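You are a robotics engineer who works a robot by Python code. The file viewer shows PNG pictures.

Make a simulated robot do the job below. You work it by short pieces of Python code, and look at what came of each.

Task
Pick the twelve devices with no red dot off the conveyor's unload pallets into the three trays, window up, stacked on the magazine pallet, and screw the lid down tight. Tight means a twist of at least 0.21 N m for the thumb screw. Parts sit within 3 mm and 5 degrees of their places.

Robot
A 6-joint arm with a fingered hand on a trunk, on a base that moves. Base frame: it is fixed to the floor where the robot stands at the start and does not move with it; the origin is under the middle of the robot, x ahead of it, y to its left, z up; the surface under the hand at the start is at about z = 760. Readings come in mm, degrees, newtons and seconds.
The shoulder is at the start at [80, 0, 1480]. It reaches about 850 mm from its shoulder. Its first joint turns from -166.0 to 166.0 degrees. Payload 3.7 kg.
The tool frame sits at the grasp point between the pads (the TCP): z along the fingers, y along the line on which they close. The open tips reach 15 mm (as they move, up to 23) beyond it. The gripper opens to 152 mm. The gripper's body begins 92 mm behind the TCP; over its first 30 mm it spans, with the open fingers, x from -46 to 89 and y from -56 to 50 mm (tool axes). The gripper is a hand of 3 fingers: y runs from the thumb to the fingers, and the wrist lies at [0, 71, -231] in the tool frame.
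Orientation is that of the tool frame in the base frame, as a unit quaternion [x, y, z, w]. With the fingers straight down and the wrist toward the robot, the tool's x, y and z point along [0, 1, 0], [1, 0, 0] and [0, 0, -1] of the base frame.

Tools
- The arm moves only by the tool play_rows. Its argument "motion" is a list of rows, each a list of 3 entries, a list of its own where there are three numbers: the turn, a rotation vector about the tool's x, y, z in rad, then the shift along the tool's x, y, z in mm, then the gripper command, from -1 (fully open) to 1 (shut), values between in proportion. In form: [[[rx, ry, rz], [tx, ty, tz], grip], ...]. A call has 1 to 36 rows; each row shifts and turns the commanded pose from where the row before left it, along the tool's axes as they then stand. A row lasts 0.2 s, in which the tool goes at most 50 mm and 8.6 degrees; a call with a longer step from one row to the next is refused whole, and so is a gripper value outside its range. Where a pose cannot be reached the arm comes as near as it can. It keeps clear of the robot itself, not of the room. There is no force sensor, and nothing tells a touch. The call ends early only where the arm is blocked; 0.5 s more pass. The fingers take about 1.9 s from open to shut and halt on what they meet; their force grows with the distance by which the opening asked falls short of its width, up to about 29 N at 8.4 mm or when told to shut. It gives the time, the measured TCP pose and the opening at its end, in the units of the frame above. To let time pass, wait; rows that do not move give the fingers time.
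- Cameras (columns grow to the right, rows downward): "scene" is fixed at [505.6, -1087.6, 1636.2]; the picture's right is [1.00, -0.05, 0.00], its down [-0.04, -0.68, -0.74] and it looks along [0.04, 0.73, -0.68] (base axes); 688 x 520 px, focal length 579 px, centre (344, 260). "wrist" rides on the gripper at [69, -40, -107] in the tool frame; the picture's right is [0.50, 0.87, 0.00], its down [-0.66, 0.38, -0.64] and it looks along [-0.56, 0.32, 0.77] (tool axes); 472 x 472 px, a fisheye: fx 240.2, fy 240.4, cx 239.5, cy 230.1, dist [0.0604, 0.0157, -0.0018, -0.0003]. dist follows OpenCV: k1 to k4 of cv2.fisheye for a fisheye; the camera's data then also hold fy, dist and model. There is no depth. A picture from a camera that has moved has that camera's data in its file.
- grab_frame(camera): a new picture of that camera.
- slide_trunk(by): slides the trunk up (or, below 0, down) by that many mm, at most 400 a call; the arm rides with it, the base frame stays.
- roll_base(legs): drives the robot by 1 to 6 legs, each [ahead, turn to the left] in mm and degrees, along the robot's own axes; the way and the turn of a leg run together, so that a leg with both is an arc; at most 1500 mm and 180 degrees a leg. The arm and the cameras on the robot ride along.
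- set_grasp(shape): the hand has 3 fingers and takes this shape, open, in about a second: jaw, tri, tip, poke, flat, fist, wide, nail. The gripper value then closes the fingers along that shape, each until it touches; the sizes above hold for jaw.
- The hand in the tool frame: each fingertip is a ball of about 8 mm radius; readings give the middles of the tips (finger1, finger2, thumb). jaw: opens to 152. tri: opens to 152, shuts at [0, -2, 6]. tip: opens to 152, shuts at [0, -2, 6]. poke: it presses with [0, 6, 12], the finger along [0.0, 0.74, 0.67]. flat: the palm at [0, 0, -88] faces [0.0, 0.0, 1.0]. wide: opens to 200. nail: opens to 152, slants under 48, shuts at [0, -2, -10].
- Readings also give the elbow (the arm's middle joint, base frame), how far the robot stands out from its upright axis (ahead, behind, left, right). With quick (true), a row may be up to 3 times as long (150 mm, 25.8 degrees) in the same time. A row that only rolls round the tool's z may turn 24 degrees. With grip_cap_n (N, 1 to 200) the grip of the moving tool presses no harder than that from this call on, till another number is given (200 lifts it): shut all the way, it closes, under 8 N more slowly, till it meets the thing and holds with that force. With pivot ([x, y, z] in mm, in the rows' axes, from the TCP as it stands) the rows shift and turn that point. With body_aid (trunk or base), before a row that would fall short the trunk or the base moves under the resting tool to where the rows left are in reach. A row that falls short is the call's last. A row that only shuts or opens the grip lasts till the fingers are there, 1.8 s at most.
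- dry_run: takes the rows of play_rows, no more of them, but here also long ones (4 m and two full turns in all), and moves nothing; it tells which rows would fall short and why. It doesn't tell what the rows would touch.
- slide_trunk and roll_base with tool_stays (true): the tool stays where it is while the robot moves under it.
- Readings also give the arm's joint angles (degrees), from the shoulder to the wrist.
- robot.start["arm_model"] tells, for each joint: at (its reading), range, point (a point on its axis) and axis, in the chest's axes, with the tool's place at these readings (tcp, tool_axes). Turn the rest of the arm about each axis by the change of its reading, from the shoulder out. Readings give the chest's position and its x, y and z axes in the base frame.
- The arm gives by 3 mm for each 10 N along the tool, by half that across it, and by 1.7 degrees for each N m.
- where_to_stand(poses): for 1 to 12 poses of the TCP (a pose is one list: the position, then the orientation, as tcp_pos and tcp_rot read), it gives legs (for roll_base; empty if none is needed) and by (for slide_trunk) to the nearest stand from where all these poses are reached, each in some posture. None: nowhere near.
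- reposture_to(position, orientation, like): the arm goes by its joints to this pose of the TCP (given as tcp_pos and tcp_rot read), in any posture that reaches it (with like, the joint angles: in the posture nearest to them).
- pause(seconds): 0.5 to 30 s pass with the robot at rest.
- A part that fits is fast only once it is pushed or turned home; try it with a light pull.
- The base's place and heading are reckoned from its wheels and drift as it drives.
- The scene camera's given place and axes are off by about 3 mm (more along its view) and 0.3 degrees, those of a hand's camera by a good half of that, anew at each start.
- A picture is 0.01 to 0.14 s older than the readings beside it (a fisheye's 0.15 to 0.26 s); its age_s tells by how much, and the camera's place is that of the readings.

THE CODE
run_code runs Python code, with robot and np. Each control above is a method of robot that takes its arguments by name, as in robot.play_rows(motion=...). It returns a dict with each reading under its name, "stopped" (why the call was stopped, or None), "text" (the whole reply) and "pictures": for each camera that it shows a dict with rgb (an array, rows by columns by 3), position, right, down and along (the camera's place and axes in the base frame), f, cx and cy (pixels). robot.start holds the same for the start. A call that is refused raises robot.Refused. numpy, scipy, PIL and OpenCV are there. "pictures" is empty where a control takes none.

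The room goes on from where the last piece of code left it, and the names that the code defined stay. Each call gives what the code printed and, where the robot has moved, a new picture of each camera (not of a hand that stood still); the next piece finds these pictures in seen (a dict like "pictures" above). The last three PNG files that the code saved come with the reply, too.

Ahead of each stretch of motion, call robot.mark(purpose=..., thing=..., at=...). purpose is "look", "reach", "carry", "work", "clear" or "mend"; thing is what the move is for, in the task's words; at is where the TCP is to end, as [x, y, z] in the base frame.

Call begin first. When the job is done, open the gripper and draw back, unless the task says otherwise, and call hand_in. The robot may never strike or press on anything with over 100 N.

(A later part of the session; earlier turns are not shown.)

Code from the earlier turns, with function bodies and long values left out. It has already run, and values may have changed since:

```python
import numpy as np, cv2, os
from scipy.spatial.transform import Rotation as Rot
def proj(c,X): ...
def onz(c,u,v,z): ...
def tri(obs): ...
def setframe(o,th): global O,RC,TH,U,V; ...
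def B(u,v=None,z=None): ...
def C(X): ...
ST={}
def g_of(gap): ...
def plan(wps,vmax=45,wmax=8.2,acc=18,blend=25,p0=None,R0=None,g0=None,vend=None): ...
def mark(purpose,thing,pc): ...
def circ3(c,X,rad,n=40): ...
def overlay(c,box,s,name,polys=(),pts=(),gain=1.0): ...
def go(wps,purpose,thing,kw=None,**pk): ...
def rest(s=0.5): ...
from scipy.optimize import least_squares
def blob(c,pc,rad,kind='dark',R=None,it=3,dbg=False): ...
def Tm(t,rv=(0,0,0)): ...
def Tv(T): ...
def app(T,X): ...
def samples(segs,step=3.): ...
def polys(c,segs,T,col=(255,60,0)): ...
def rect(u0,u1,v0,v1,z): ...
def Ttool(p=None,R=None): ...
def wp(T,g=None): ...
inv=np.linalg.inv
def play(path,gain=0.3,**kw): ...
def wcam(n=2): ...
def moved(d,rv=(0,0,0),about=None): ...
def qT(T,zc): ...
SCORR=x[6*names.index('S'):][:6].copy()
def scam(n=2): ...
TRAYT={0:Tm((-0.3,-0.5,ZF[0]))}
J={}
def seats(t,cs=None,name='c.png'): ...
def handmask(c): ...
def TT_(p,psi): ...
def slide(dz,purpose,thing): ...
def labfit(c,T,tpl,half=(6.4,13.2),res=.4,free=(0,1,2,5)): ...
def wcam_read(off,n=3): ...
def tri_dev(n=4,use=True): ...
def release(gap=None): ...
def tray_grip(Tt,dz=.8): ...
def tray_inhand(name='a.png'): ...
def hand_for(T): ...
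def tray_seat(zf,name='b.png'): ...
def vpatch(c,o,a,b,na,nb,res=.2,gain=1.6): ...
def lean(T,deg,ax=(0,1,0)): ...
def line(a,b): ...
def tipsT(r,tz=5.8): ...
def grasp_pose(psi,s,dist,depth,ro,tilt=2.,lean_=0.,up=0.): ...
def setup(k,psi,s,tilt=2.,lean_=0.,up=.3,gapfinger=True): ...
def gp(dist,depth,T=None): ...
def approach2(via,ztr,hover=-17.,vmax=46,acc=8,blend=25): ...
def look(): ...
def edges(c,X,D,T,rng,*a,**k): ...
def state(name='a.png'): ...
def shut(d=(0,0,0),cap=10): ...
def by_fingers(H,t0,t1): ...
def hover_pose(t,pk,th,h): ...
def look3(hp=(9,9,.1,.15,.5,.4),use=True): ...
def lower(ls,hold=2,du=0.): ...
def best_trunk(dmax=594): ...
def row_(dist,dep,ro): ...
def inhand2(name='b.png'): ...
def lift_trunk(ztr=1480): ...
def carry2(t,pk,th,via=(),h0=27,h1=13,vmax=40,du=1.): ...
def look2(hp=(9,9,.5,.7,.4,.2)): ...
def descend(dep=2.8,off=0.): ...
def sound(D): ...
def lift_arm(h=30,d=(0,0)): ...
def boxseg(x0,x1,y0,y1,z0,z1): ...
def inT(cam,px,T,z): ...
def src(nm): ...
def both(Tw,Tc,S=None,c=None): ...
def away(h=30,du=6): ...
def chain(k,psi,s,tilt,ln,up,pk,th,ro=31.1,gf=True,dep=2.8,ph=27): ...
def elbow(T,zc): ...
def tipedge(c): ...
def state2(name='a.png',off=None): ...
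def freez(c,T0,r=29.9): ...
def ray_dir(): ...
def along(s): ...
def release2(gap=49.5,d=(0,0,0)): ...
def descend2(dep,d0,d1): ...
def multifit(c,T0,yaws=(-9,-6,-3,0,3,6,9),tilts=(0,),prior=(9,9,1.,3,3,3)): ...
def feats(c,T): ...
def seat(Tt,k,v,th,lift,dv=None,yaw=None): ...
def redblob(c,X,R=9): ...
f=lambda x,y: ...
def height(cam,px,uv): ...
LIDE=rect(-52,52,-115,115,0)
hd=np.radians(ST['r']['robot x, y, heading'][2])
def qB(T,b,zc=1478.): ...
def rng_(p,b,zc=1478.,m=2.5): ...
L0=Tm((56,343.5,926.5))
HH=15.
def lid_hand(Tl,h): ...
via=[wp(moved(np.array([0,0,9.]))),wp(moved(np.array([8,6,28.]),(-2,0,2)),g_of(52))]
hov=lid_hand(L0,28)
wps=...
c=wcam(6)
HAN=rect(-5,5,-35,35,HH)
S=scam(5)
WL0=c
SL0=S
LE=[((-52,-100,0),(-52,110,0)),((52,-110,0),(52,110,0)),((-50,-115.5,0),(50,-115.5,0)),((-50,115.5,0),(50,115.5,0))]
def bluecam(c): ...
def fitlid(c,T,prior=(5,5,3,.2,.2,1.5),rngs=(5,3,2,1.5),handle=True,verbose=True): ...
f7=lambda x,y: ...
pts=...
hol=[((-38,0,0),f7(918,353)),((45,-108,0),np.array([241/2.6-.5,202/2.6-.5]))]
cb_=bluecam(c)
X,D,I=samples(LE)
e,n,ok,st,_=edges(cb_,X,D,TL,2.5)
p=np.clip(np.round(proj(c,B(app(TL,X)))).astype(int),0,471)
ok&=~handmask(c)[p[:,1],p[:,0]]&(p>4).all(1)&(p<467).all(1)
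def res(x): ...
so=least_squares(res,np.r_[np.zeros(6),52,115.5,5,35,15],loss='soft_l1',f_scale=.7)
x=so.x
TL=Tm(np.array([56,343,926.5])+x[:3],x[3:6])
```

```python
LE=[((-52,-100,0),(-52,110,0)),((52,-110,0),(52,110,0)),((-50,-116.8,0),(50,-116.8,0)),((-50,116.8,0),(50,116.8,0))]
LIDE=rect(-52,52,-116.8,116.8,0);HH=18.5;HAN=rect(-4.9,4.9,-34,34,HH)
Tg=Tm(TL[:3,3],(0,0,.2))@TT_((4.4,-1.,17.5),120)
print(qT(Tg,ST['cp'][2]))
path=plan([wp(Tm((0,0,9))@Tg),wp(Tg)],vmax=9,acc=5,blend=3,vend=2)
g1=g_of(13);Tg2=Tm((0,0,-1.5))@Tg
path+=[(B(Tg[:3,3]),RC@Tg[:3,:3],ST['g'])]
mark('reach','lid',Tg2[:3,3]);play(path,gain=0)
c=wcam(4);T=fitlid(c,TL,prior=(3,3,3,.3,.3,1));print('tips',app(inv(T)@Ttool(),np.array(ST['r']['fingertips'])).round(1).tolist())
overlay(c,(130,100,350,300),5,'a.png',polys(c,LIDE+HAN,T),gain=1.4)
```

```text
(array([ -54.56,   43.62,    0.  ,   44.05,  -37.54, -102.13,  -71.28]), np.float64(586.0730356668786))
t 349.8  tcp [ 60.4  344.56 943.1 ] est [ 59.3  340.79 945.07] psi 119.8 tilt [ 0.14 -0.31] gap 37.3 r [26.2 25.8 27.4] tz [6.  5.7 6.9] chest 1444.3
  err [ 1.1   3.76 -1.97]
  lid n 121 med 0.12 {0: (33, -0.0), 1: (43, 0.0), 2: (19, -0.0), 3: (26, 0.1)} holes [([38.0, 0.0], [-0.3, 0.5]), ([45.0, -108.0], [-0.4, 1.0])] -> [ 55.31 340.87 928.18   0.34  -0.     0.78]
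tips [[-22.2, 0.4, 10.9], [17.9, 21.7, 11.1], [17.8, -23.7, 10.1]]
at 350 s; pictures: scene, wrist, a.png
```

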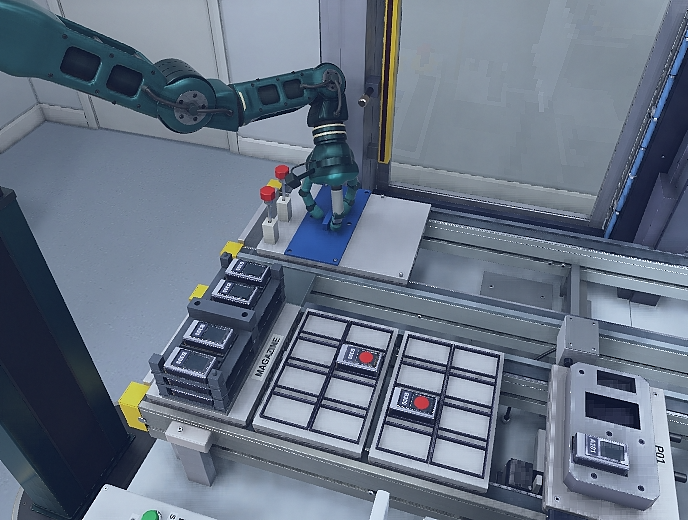

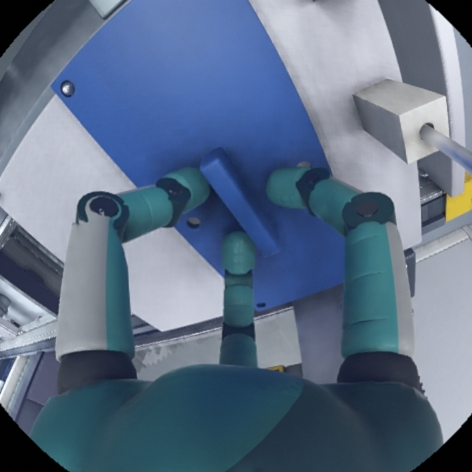

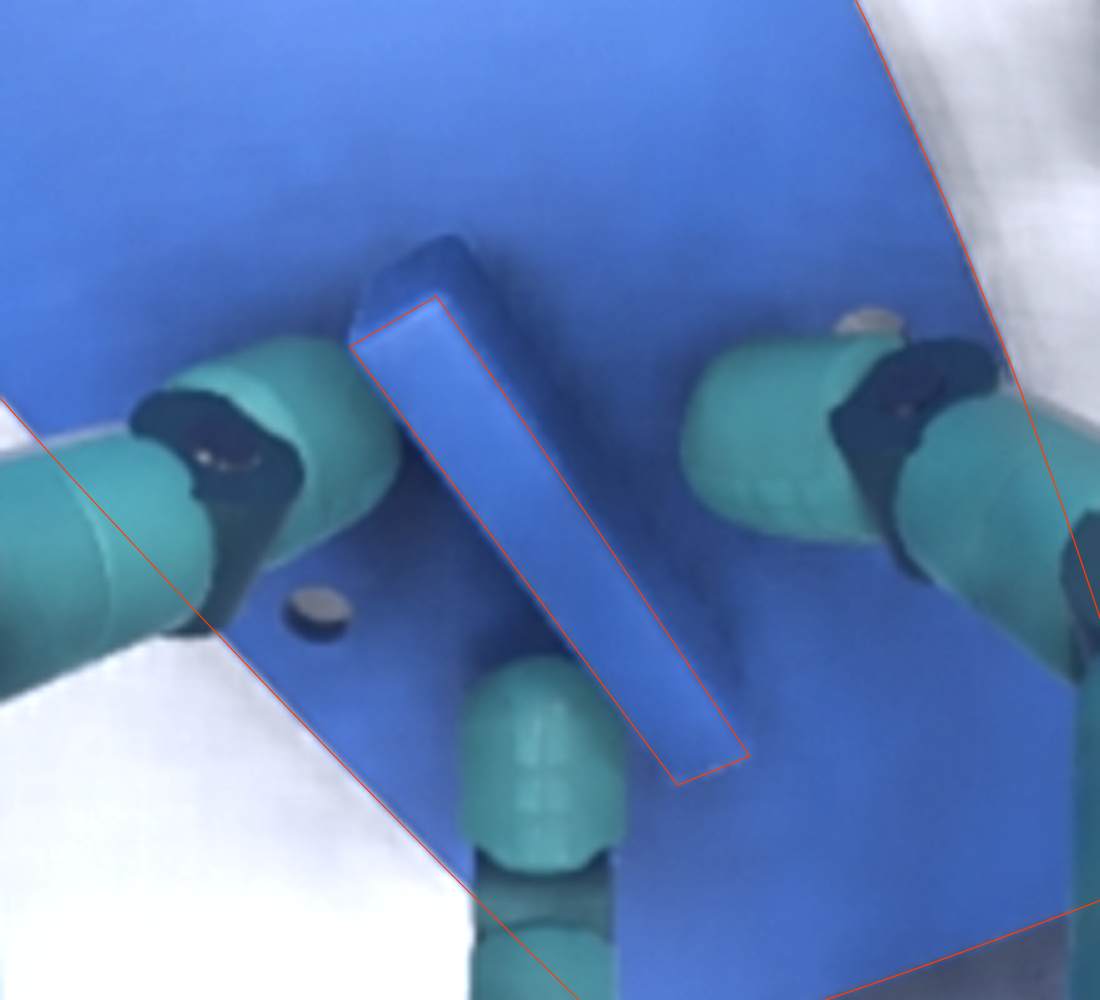

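```python
T1=moved(np.array([0,0,-1.]));g1=g_of(13)
path=[(ST['p'],ST['R'],g_of(25)),(B(T1[:3,3]),ST['R'],g1),(B(T1[:3,3]),ST['R'],g1),(B(T1[:3,3]),ST['R'],g1)]
mark('reach','lid',T1[:3,3]);play(path,gain=0,grip_cap_n=20)
c=wcam(4);T=fitlid(c,T,prior=(3,3,3,1,1,1));print('tips',app(inv(T)@Ttool(),np.array(ST['r']['fingertips'])).round(1).tolist());J['HT']=inv(Ttool())@T
overlay(c,(130,100,350,300),5,'a.png',polys(c,LIDE+HAN,T),gain=1.4)
```

```text
t 351.0  tcp [ 60.57 344.09 941.2 ] est [ 59.3  340.79 944.07] psi 119.8 tilt [ 0.04 -0.36] gap 19.6 r [17.6 11.7 11.8] tz [5.2 3.8 3.1] chest 1444.2
  err [ 1.27  3.29 -2.87]
  lid n 119 med 0.12 {0: (37, -0.0), 1: (41, 0.0), 2: (18, -0.0), 3: (23, -0.0)} holes [([-38.0, 0.0], [-0.1, -0.1]), ([45.0, -108.0], [-0.6, 0.9])] -> [ 54.3  340.57 928.66   0.32   0.04   0.7 ]
tips [[-12.6, 0.2, 10.2], [10.7, 10.5, 11.6], [11.2, -9.8, 12.4]]
at 351 s; pictures: scene, wrist, a.png
```

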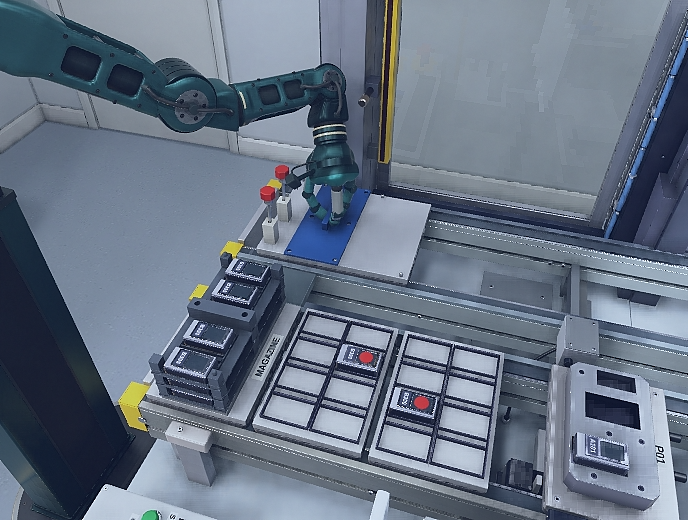

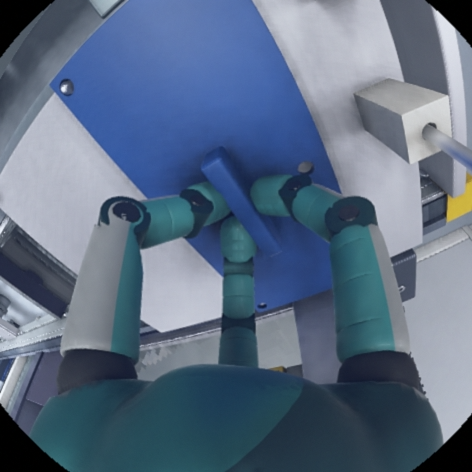

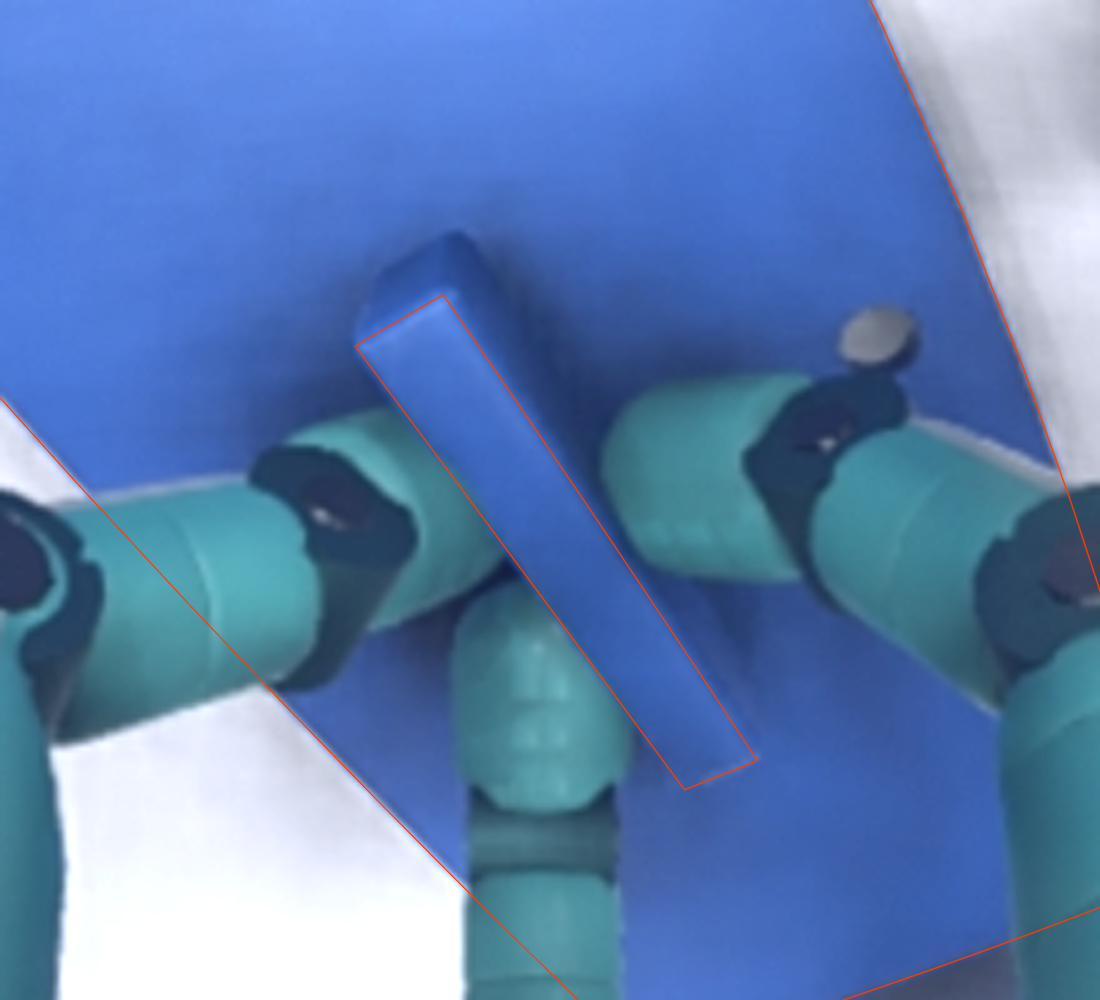

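```python
print(ST['r']['trunk travel left (down, up)'])
slide(min(34,ST['r']['trunk travel left (down, up)'][1]),'carry','lid');rest()
ST['p']=ST['pm']-RC@[1.,3.2,-2.4]
def lid_inhand(name='a.png',prior=(3,3,2,4,4,3),rngs=(8,5,3,2,1.5)):
    c=wcam(5);T0=Ttool()@J['HT'];T=fitlid(c,T0,prior=prior,rngs=rngs);print('  change',Tv(inv(T0)@T),'tips',app(inv(T)@Ttool(),np.array(ST['r']['fingertips'])).round(1).tolist())
    J['HT']=inv(Ttool())@T;overlay(c,(0,0,472,372),2.6,name,polys(c,LIDE+HAN,T),gain=1.3);return T,c
T,c=lid_inhand();WL1=c
```

```text
[-808.0, 32.0]
t 352.1  tcp [ 59.34 345.13 972.8 ] est [ 59.3  340.79 978.67] psi 119.8 tilt [ 0.14 -0.31] gap 19.3 r [18.1  8.9  8.3] tz [5.9 1.7 2.2] chest 1478.8
t 352.6  tcp [ 59.22 344.87 973.2 ] est [ 59.3  340.79 978.67] psi 119.8 tilt [ 0.14 -0.31] gap 19.3 r [18.1  8.9  8.3] tz [5.9 1.7 2.2] chest 1478.8
  lid n 121 med 0.12 {0: (39, -0.0), 1: (41, -0.0), 2: (18, 0.0), 3: (23, 0.1)} holes [([-38.0, 0.0], [-0.2, 0.1]), ([45.0, -108.0], [-1.1, 1.1])] -> [ 52.07 341.19 960.11  -2.19  -4.66   2.38]
  change [-1.14 -0.25 -0.08 -2.54 -4.68  1.7 ] tips [[-11.2, 0.3, 10.5], [12.1, 7.1, 13.2], [11.4, -7.4, 12.1]]
at 353 s; pictures: scene, wrist, a.png
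```

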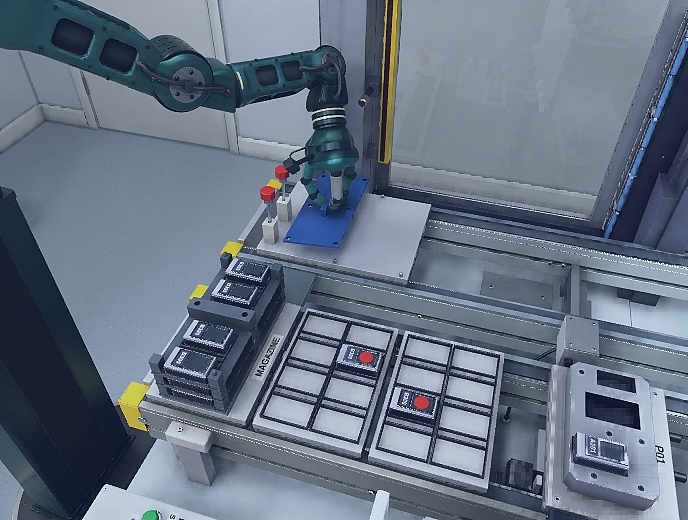

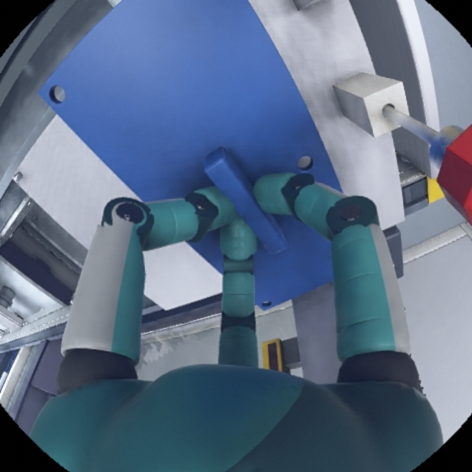

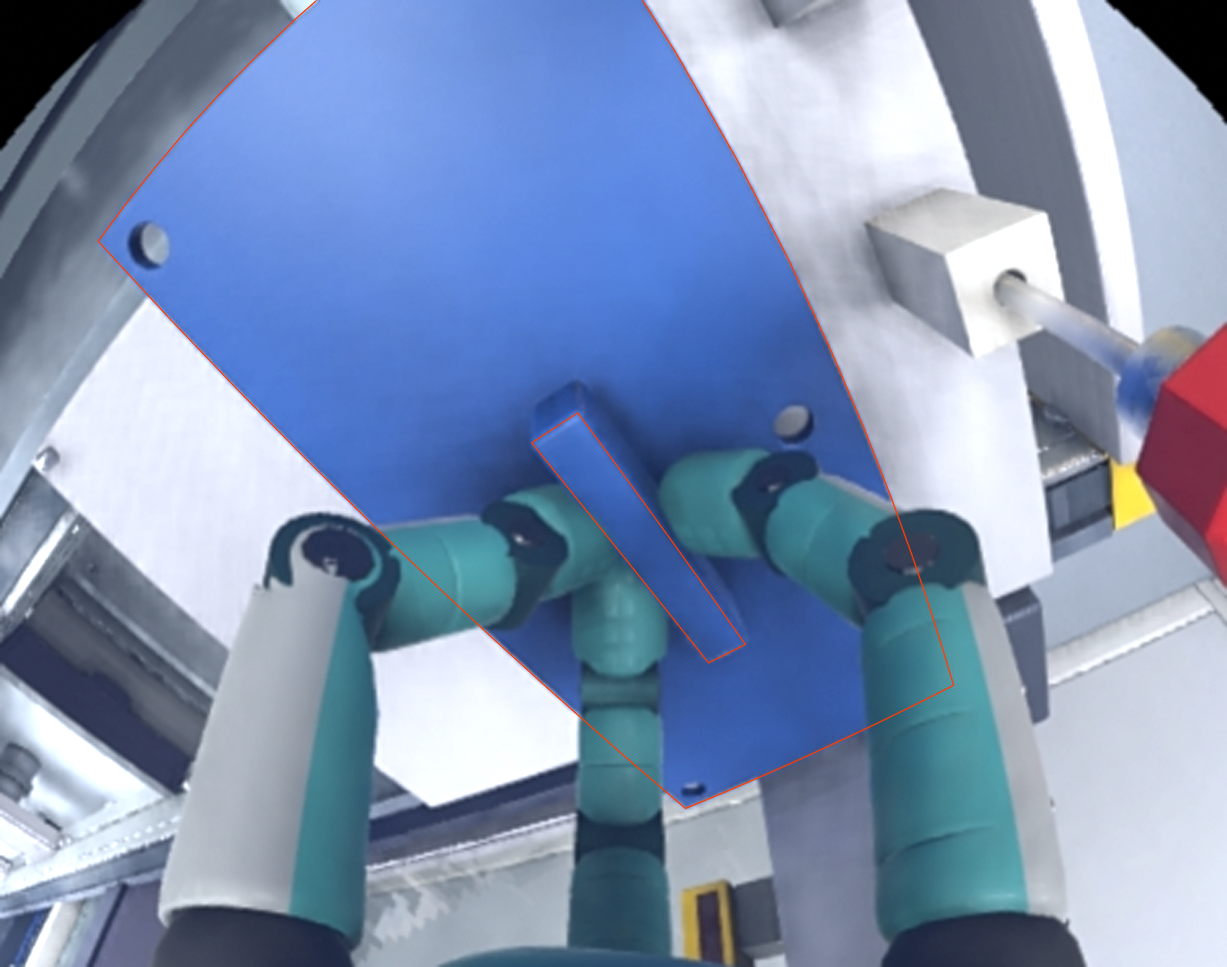

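```python
T,c=lid_inhand('a.png')
s=scam(4)
overlay(s,(0,0,688,520),1.6,'b.png',polys(s,LIDE+HAN,T))
print(Tv(Ttool()),hd,C(ST['cp']),ST['r']['text'])
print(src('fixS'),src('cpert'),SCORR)
```

```text
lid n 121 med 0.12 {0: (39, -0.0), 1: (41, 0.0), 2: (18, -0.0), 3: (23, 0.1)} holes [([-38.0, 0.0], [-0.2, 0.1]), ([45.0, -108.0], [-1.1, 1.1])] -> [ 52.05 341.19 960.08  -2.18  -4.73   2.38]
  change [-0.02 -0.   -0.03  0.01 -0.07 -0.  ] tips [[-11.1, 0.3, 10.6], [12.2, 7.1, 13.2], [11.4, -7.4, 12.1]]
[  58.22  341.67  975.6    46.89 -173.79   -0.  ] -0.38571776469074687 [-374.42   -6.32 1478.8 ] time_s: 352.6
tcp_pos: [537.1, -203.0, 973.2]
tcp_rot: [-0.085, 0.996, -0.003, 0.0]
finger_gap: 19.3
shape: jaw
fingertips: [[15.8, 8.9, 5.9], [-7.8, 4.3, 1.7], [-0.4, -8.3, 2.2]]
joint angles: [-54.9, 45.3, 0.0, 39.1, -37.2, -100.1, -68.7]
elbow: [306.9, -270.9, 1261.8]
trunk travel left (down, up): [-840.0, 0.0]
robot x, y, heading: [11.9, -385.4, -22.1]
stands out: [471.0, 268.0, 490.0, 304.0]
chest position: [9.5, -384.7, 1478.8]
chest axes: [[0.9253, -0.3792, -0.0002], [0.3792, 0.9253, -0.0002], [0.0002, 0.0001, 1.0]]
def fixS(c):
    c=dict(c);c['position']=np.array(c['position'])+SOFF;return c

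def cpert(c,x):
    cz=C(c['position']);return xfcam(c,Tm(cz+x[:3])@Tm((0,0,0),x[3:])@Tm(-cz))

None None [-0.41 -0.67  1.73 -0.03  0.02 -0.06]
at 353 s; pictures: a.png, b.png
```

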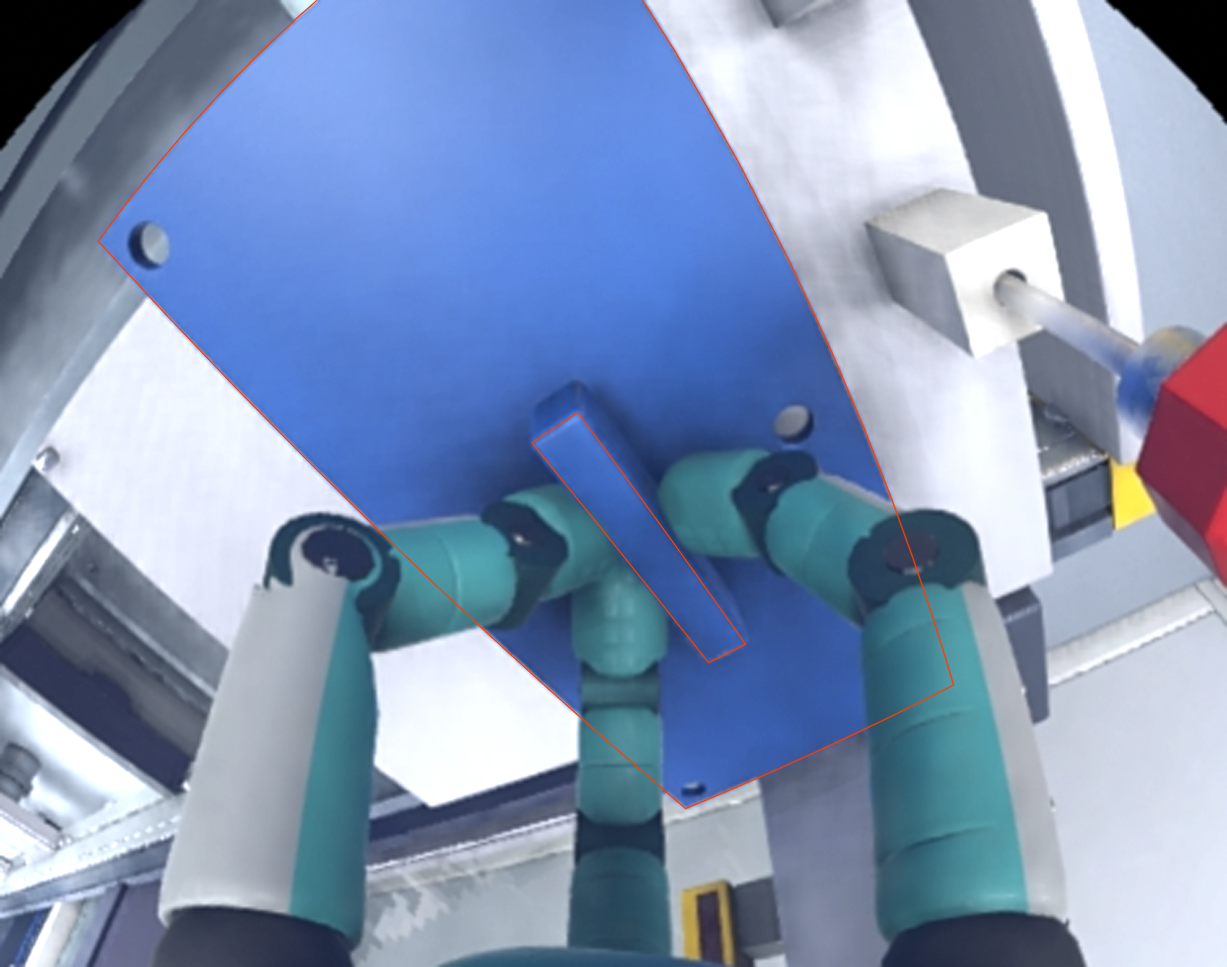

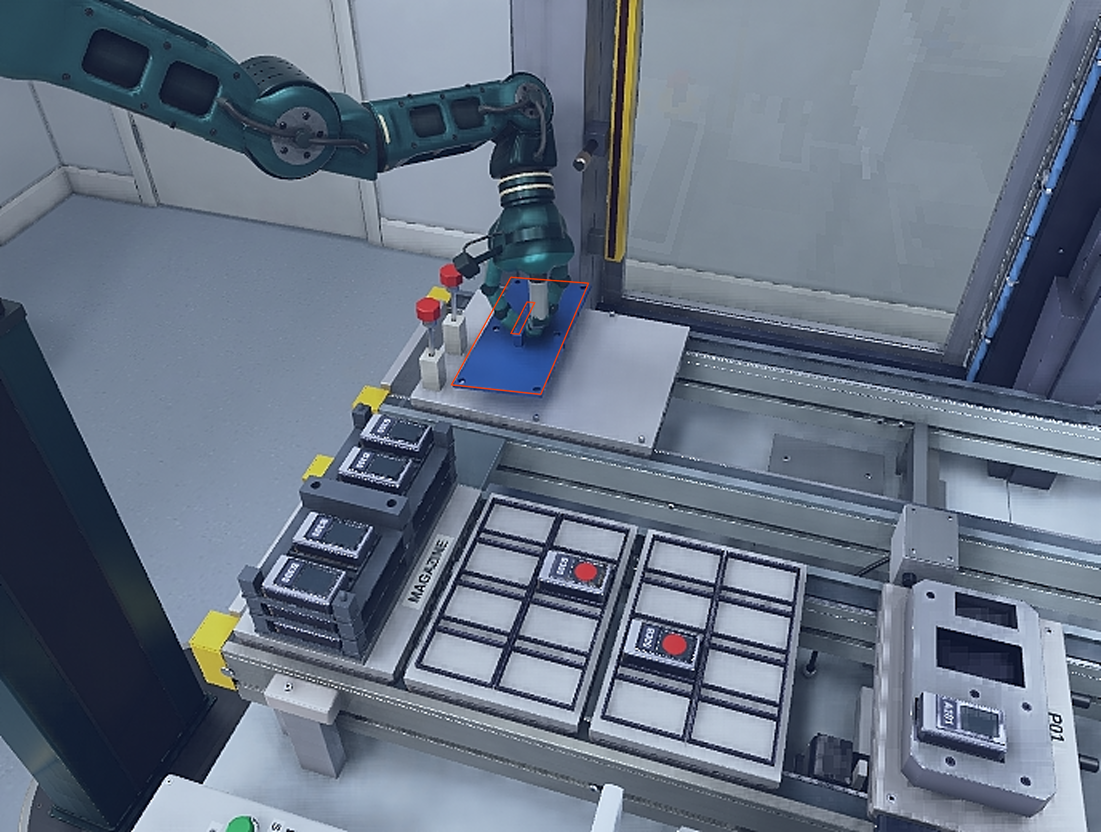

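```python
overlay(WL0,(0,0,472,472),2.2,'a.png',gain=1.2);overlay(WL1,(0,0,472,472),2.2,'b.png',gain=1.2)
overlay(s,(240,150,320,260),9,'c.png',gain=1.2)
print(C(WL0['position']),C(WL1['position']),C(c['position']))
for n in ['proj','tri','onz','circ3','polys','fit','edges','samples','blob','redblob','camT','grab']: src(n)
```

```text
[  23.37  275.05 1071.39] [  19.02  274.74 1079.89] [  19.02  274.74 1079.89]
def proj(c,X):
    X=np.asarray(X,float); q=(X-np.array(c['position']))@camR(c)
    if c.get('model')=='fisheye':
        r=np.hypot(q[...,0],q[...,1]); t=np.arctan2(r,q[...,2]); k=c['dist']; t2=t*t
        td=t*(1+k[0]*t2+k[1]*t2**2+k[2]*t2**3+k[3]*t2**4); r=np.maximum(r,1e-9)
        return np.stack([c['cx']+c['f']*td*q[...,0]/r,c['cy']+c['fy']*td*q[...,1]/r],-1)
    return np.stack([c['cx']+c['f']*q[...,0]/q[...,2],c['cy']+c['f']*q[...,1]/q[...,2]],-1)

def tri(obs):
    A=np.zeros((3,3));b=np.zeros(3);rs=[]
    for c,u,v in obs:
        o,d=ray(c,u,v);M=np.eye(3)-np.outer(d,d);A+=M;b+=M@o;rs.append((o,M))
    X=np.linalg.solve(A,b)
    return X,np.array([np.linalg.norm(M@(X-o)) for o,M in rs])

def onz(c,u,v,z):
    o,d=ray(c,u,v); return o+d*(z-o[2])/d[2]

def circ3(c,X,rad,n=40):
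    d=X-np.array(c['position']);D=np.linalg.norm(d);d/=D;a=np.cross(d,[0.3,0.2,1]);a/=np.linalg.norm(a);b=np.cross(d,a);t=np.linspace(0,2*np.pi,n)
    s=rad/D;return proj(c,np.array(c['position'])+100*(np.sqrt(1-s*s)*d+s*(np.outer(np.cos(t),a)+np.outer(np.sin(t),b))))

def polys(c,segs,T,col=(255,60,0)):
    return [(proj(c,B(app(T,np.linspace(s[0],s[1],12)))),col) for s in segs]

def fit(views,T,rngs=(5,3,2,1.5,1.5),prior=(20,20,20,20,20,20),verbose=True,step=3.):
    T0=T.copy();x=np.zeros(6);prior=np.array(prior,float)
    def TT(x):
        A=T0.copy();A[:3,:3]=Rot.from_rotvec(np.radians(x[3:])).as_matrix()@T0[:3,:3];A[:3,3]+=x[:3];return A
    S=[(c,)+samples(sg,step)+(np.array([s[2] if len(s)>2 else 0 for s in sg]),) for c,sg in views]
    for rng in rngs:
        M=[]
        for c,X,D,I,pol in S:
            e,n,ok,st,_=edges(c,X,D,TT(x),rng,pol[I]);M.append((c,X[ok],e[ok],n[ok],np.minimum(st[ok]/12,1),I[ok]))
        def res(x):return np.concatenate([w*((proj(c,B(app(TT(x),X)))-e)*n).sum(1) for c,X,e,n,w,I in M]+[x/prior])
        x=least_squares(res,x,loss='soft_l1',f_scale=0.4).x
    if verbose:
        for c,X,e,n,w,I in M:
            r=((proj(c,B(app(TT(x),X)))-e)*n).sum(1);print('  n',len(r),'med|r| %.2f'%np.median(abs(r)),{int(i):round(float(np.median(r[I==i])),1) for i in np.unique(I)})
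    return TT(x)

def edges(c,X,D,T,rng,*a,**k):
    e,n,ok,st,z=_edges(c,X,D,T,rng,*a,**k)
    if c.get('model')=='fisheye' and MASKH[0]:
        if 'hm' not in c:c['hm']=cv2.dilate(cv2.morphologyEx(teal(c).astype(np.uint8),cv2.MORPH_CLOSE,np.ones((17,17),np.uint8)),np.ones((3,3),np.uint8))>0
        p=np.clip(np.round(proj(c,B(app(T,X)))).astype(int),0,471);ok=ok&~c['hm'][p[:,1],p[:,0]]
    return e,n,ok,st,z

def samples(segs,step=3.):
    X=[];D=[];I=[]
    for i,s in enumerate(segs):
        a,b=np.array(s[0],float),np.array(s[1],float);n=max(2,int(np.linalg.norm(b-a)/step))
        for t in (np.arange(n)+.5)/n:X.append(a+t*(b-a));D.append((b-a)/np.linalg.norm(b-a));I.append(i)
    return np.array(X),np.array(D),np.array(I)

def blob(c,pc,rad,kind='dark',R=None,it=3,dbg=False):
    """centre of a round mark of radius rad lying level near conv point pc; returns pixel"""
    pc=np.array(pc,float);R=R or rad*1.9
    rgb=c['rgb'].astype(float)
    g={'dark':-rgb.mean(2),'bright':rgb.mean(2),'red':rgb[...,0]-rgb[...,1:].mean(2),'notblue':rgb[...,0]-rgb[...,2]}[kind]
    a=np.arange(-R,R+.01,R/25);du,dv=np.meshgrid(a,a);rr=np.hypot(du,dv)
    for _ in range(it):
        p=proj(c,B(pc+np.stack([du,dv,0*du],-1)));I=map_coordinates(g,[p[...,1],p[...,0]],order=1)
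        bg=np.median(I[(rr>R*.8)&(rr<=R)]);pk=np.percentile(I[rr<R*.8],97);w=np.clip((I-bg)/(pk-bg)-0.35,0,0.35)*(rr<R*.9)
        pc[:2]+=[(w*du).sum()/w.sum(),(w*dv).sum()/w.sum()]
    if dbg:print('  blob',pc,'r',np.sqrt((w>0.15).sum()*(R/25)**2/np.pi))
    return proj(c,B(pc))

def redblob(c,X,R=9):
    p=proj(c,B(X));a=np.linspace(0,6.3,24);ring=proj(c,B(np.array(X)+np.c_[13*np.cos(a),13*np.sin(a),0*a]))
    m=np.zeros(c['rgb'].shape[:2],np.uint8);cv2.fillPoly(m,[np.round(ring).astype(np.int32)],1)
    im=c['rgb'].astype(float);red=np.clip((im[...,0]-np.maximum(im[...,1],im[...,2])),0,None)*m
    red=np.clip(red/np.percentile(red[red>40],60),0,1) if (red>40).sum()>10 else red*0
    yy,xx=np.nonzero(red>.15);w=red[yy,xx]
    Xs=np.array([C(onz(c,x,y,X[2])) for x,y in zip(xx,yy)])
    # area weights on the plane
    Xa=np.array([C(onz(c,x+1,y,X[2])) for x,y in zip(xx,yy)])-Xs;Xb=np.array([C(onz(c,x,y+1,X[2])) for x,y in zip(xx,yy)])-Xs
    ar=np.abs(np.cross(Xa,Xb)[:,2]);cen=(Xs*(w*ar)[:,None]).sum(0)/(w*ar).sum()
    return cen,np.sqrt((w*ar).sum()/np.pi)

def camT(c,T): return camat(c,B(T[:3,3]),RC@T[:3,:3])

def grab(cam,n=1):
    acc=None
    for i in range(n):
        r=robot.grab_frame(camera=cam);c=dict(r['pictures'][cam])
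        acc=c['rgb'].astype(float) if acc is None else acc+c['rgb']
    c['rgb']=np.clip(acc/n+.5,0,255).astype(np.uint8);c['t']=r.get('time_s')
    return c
at 353 s; pictures: a.png, b.png, c.png
```

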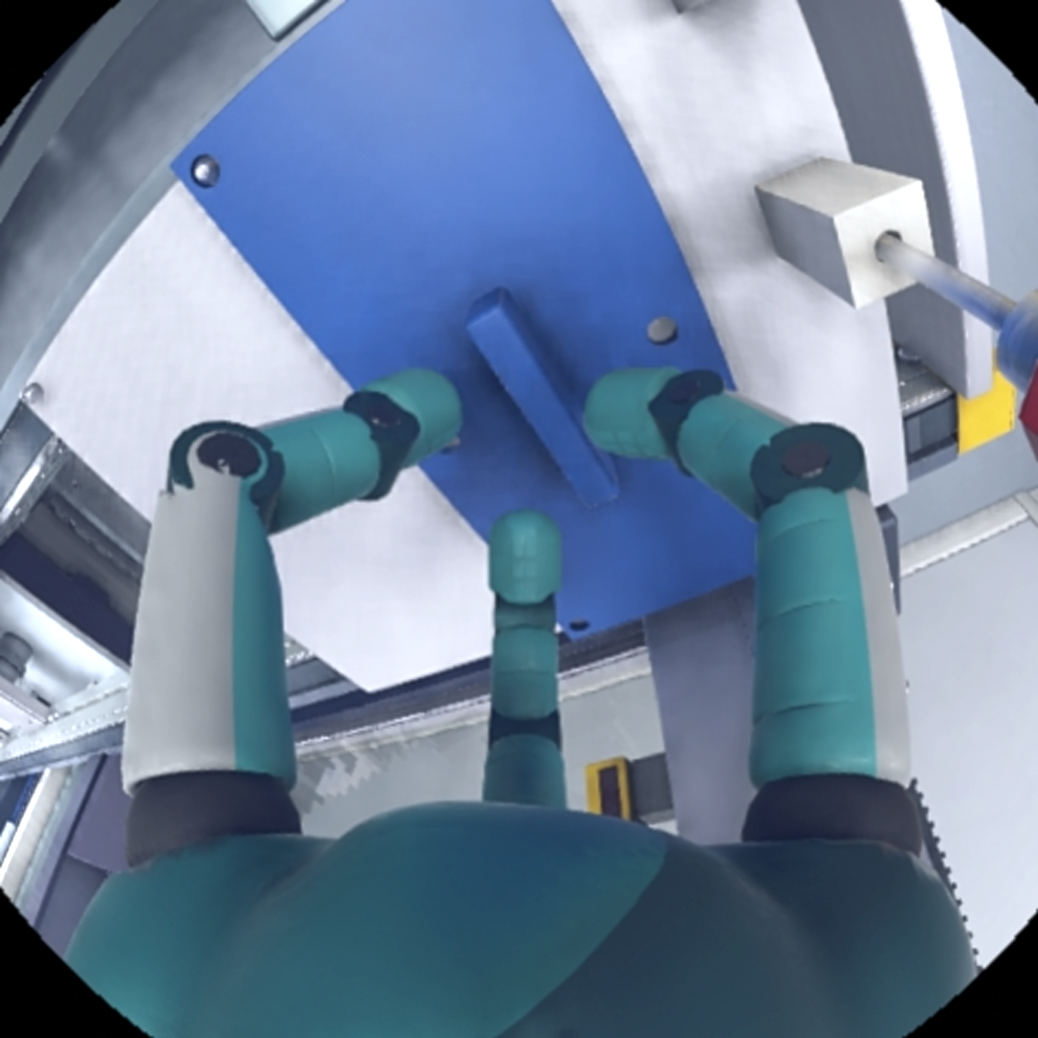

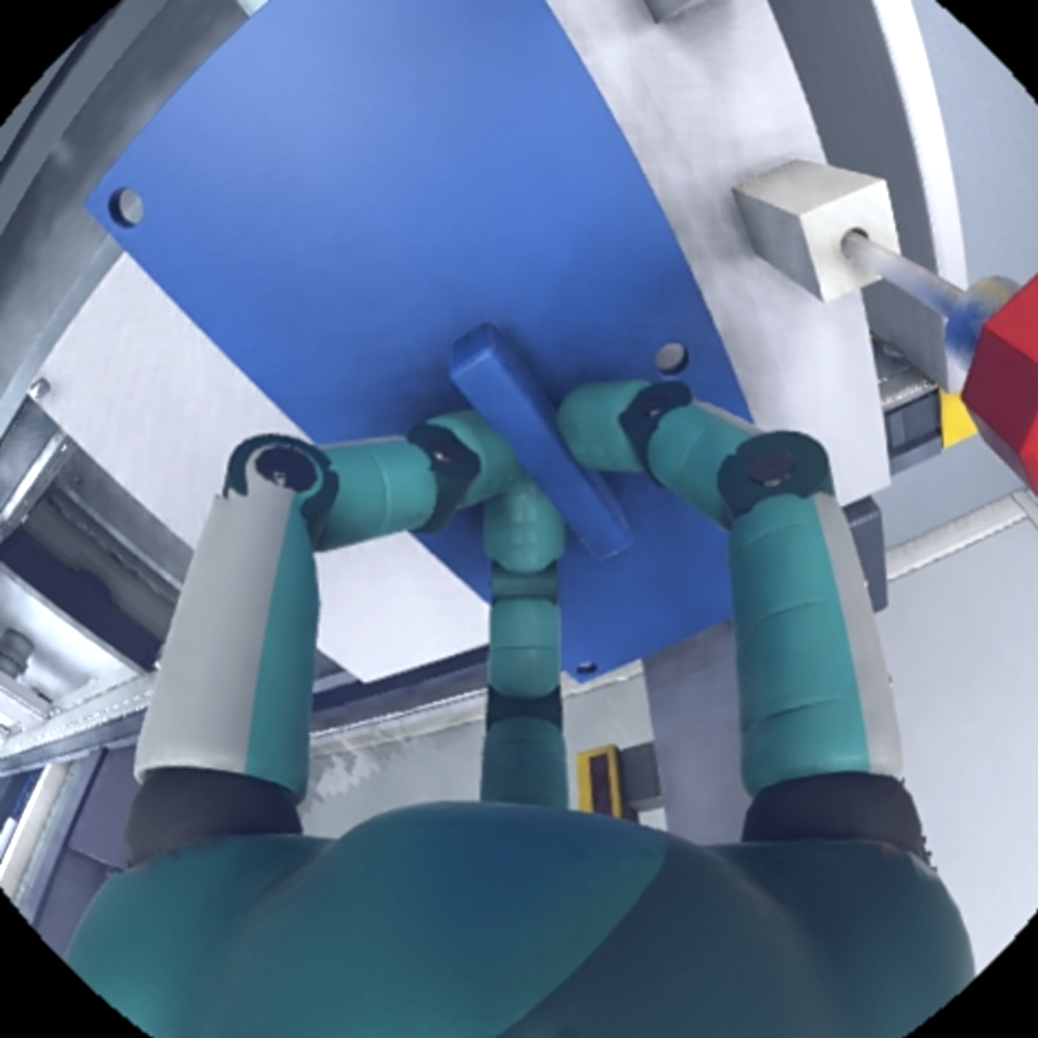

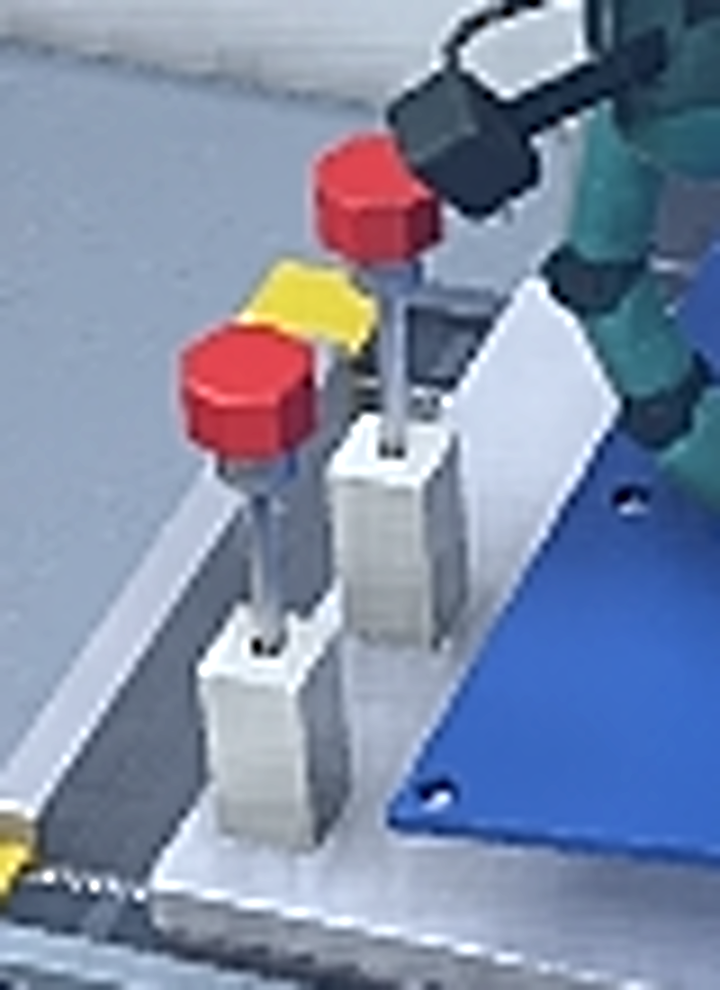

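```python
def px(x,y,box,s):return (box[0]+(x+.5)/s-.5,box[1]+(y+.5)/s-.5)
bx=(240,150,320,260)
# holder 2 hole: wrist + scene
for nm,w1,w0,sc in [('hole',(855,245),(889,246),(392,446))]:
    X,r=tri([(WL1,*px(*w1,(0,0),2.2)),(WL0,*px(*w0,(0,0),2.2)),(s,*px(*sc,bx,9))]);print(nm,C(X),r)
X,r=tri([(WL1,*px(802,213,(0,0),2.2)),(WL0,*px(834,217,(0,0),2.2)),(s,*px(423,486,bx,9))]);print('corner',C(X),r)
X,r=tri([(WL1,*px(822,301,(0,0),2.2)),(WL0,*px(857,307,(0,0),2.2)),(s,*px(458,428,bx,9))]);print('corner',C(X),r)
print('bottom',C(onz(s,*px(428,650,bx,9),922.5)),C(onz(WL1,*px(732,187,(0,0),2.2),922.5)),C(onz(s,*px(310,850,bx,9),922.5)))
def screw_segs(zt,hk=16,Rk=14,hc=10,rc=7,L=90,rs=2.5,a0=0):
    a=np.radians(a0+np.arange(9)*45);S=[]
    for z in (zt,zt-hk):
        S+=[((Rk*np.cos(a[i]),Rk*np.sin(a[i]),z),(Rk*np.cos(a[i+1]),Rk*np.sin(a[i+1]),z)) for i in range(8)]
    S+=[((Rk*np.cos(a[i]),Rk*np.sin(a[i]),zt),(Rk*np.cos(a[i]),Rk*np.sin(a[i]),zt-hk)) for i in range(8)]
    a=np.radians(np.arange(13)*30);z=zt-hk-hc
    S+=[((rc*np.cos(a[i]),rc*np.sin(a[i]),z),(rc*np.cos(a[i+1]),rc*np.sin(a[i+1]),z)) for i in range(12)]
    S+=[((0,0,z),(0,0,z-L))]
    return S
print(C(s['position']))
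```

```text
hole [-32.74 325.24 970.45] [1.01 0.15 1.14]
corner [-22.28 314.52 969.99] [1.69 0.35 1.79]
corner [-21.97 335.24 970.38] [0.93 0.63 1.5 ]
bottom [-23.71 317.02 922.5 ] [-24.69 315.35 922.5 ] [-23.36 247.86 922.5 ]
[ 341.76 -497.82 1637.93]
at 353 s; pictures: none, as the robot has not moved
```

```python
def redness(c):
    im=c['rgb'].astype(float);return im[...,0]-np.maximum(im[...,1],im[...,2])
def knob_pts(x):
    u,v,zt,Rk,hk,a0=x[:6];a=np.radians(a0+np.arange(8)*45);P=np.c_[Rk*np.cos(a),Rk*np.sin(a),0*a]
    P=np.r_[P,P-[0,0,hk]]
    if len(x)>6:P=Rot.from_rotvec(np.radians([x[6],x[7],0])).apply(P)
    return P+[u,v,zt]
def knob_render(c,x,box,ss=8):
    P=knob_pts(x);E=[(i,(i+1)%8) for i in range(8)]+[(8+i,8+(i+1)%8) for i in range(8)]+[(i,i+8) for i in range(8)]
    p=proj(c,B(P));h=cv2.convexHull(np.round(((p-box[:2]+.5)*ss-.5)*256).astype(np.int32))
    m=np.zeros(((box[3]-box[1])*ss,(box[2]-box[0])*ss),np.uint8);cv2.fillConvexPoly(m,h,255,cv2.LINE_AA,8)
    return cv2.GaussianBlur(cv2.resize(m.astype(np.float32)/255,None,fx=1/ss,fy=1/ss,interpolation=cv2.INTER_AREA),(0,0),.6)
from scipy.optimize import minimize
s=scam(8)
for nm,cam,uv in [('1',s,(-32.5,257)),('1',SL0,(-32.5,257)),('2',SL0,(-32.5,325.5))]:
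    p=proj(cam,B(*uv,1030));box=np.r_[np.round(p-14),np.round(p+14)].astype(int)
    r=redness(cam)[box[1]:box[3],box[0]:box[2]];rr=cam['rgb'][box[1]:box[3],box[0]:box[2]].astype(float)
    m=np.clip((r+10)/85,0,1)
    best=None
    for a0 in (0,15,30):
        f=lambda y:((knob_render(cam,[y[0],uv[1],y[1],y[2],y[3],y[4]],box)-m)**2).sum()
        o=minimize(f,[uv[0],1037,14,14,a0],method='Powell',options=dict(xtol=.02,ftol=1e-4))
        if best is None or o.fun<best.fun:best=o
    print(nm,best.x.round(2),round(best.fun,2))
pl=polys(s,screw_segs(1039),Tm((-32.5,257,0)),(0,255,0))+polys(s,screw_segs(1039),Tm((-32.5,325.5,0)),(0,255,0))
overlay(s,bx,9,'a.png',pl,gain=1.2)
overlay(WL1,(300,40,472,250),5,'b.png',polys(WL1,screw_segs(1039),Tm((-32.5,325.5,0)),(0,255,0)),gain=1.2)
overlay(SL0,bx,9,'c.png',gain=1.2)
```

```text
1 [ -30.21 1040.84   12.91   15.17   -6.12] 7.69
1 [ -30.08 1040.74   13.08   14.91   -5.9 ] 7.97
2 [ -32.3  1041.22   10.67   17.45   -6.73] 15.91
at 353 s; pictures: a.png, b.png, c.png
```

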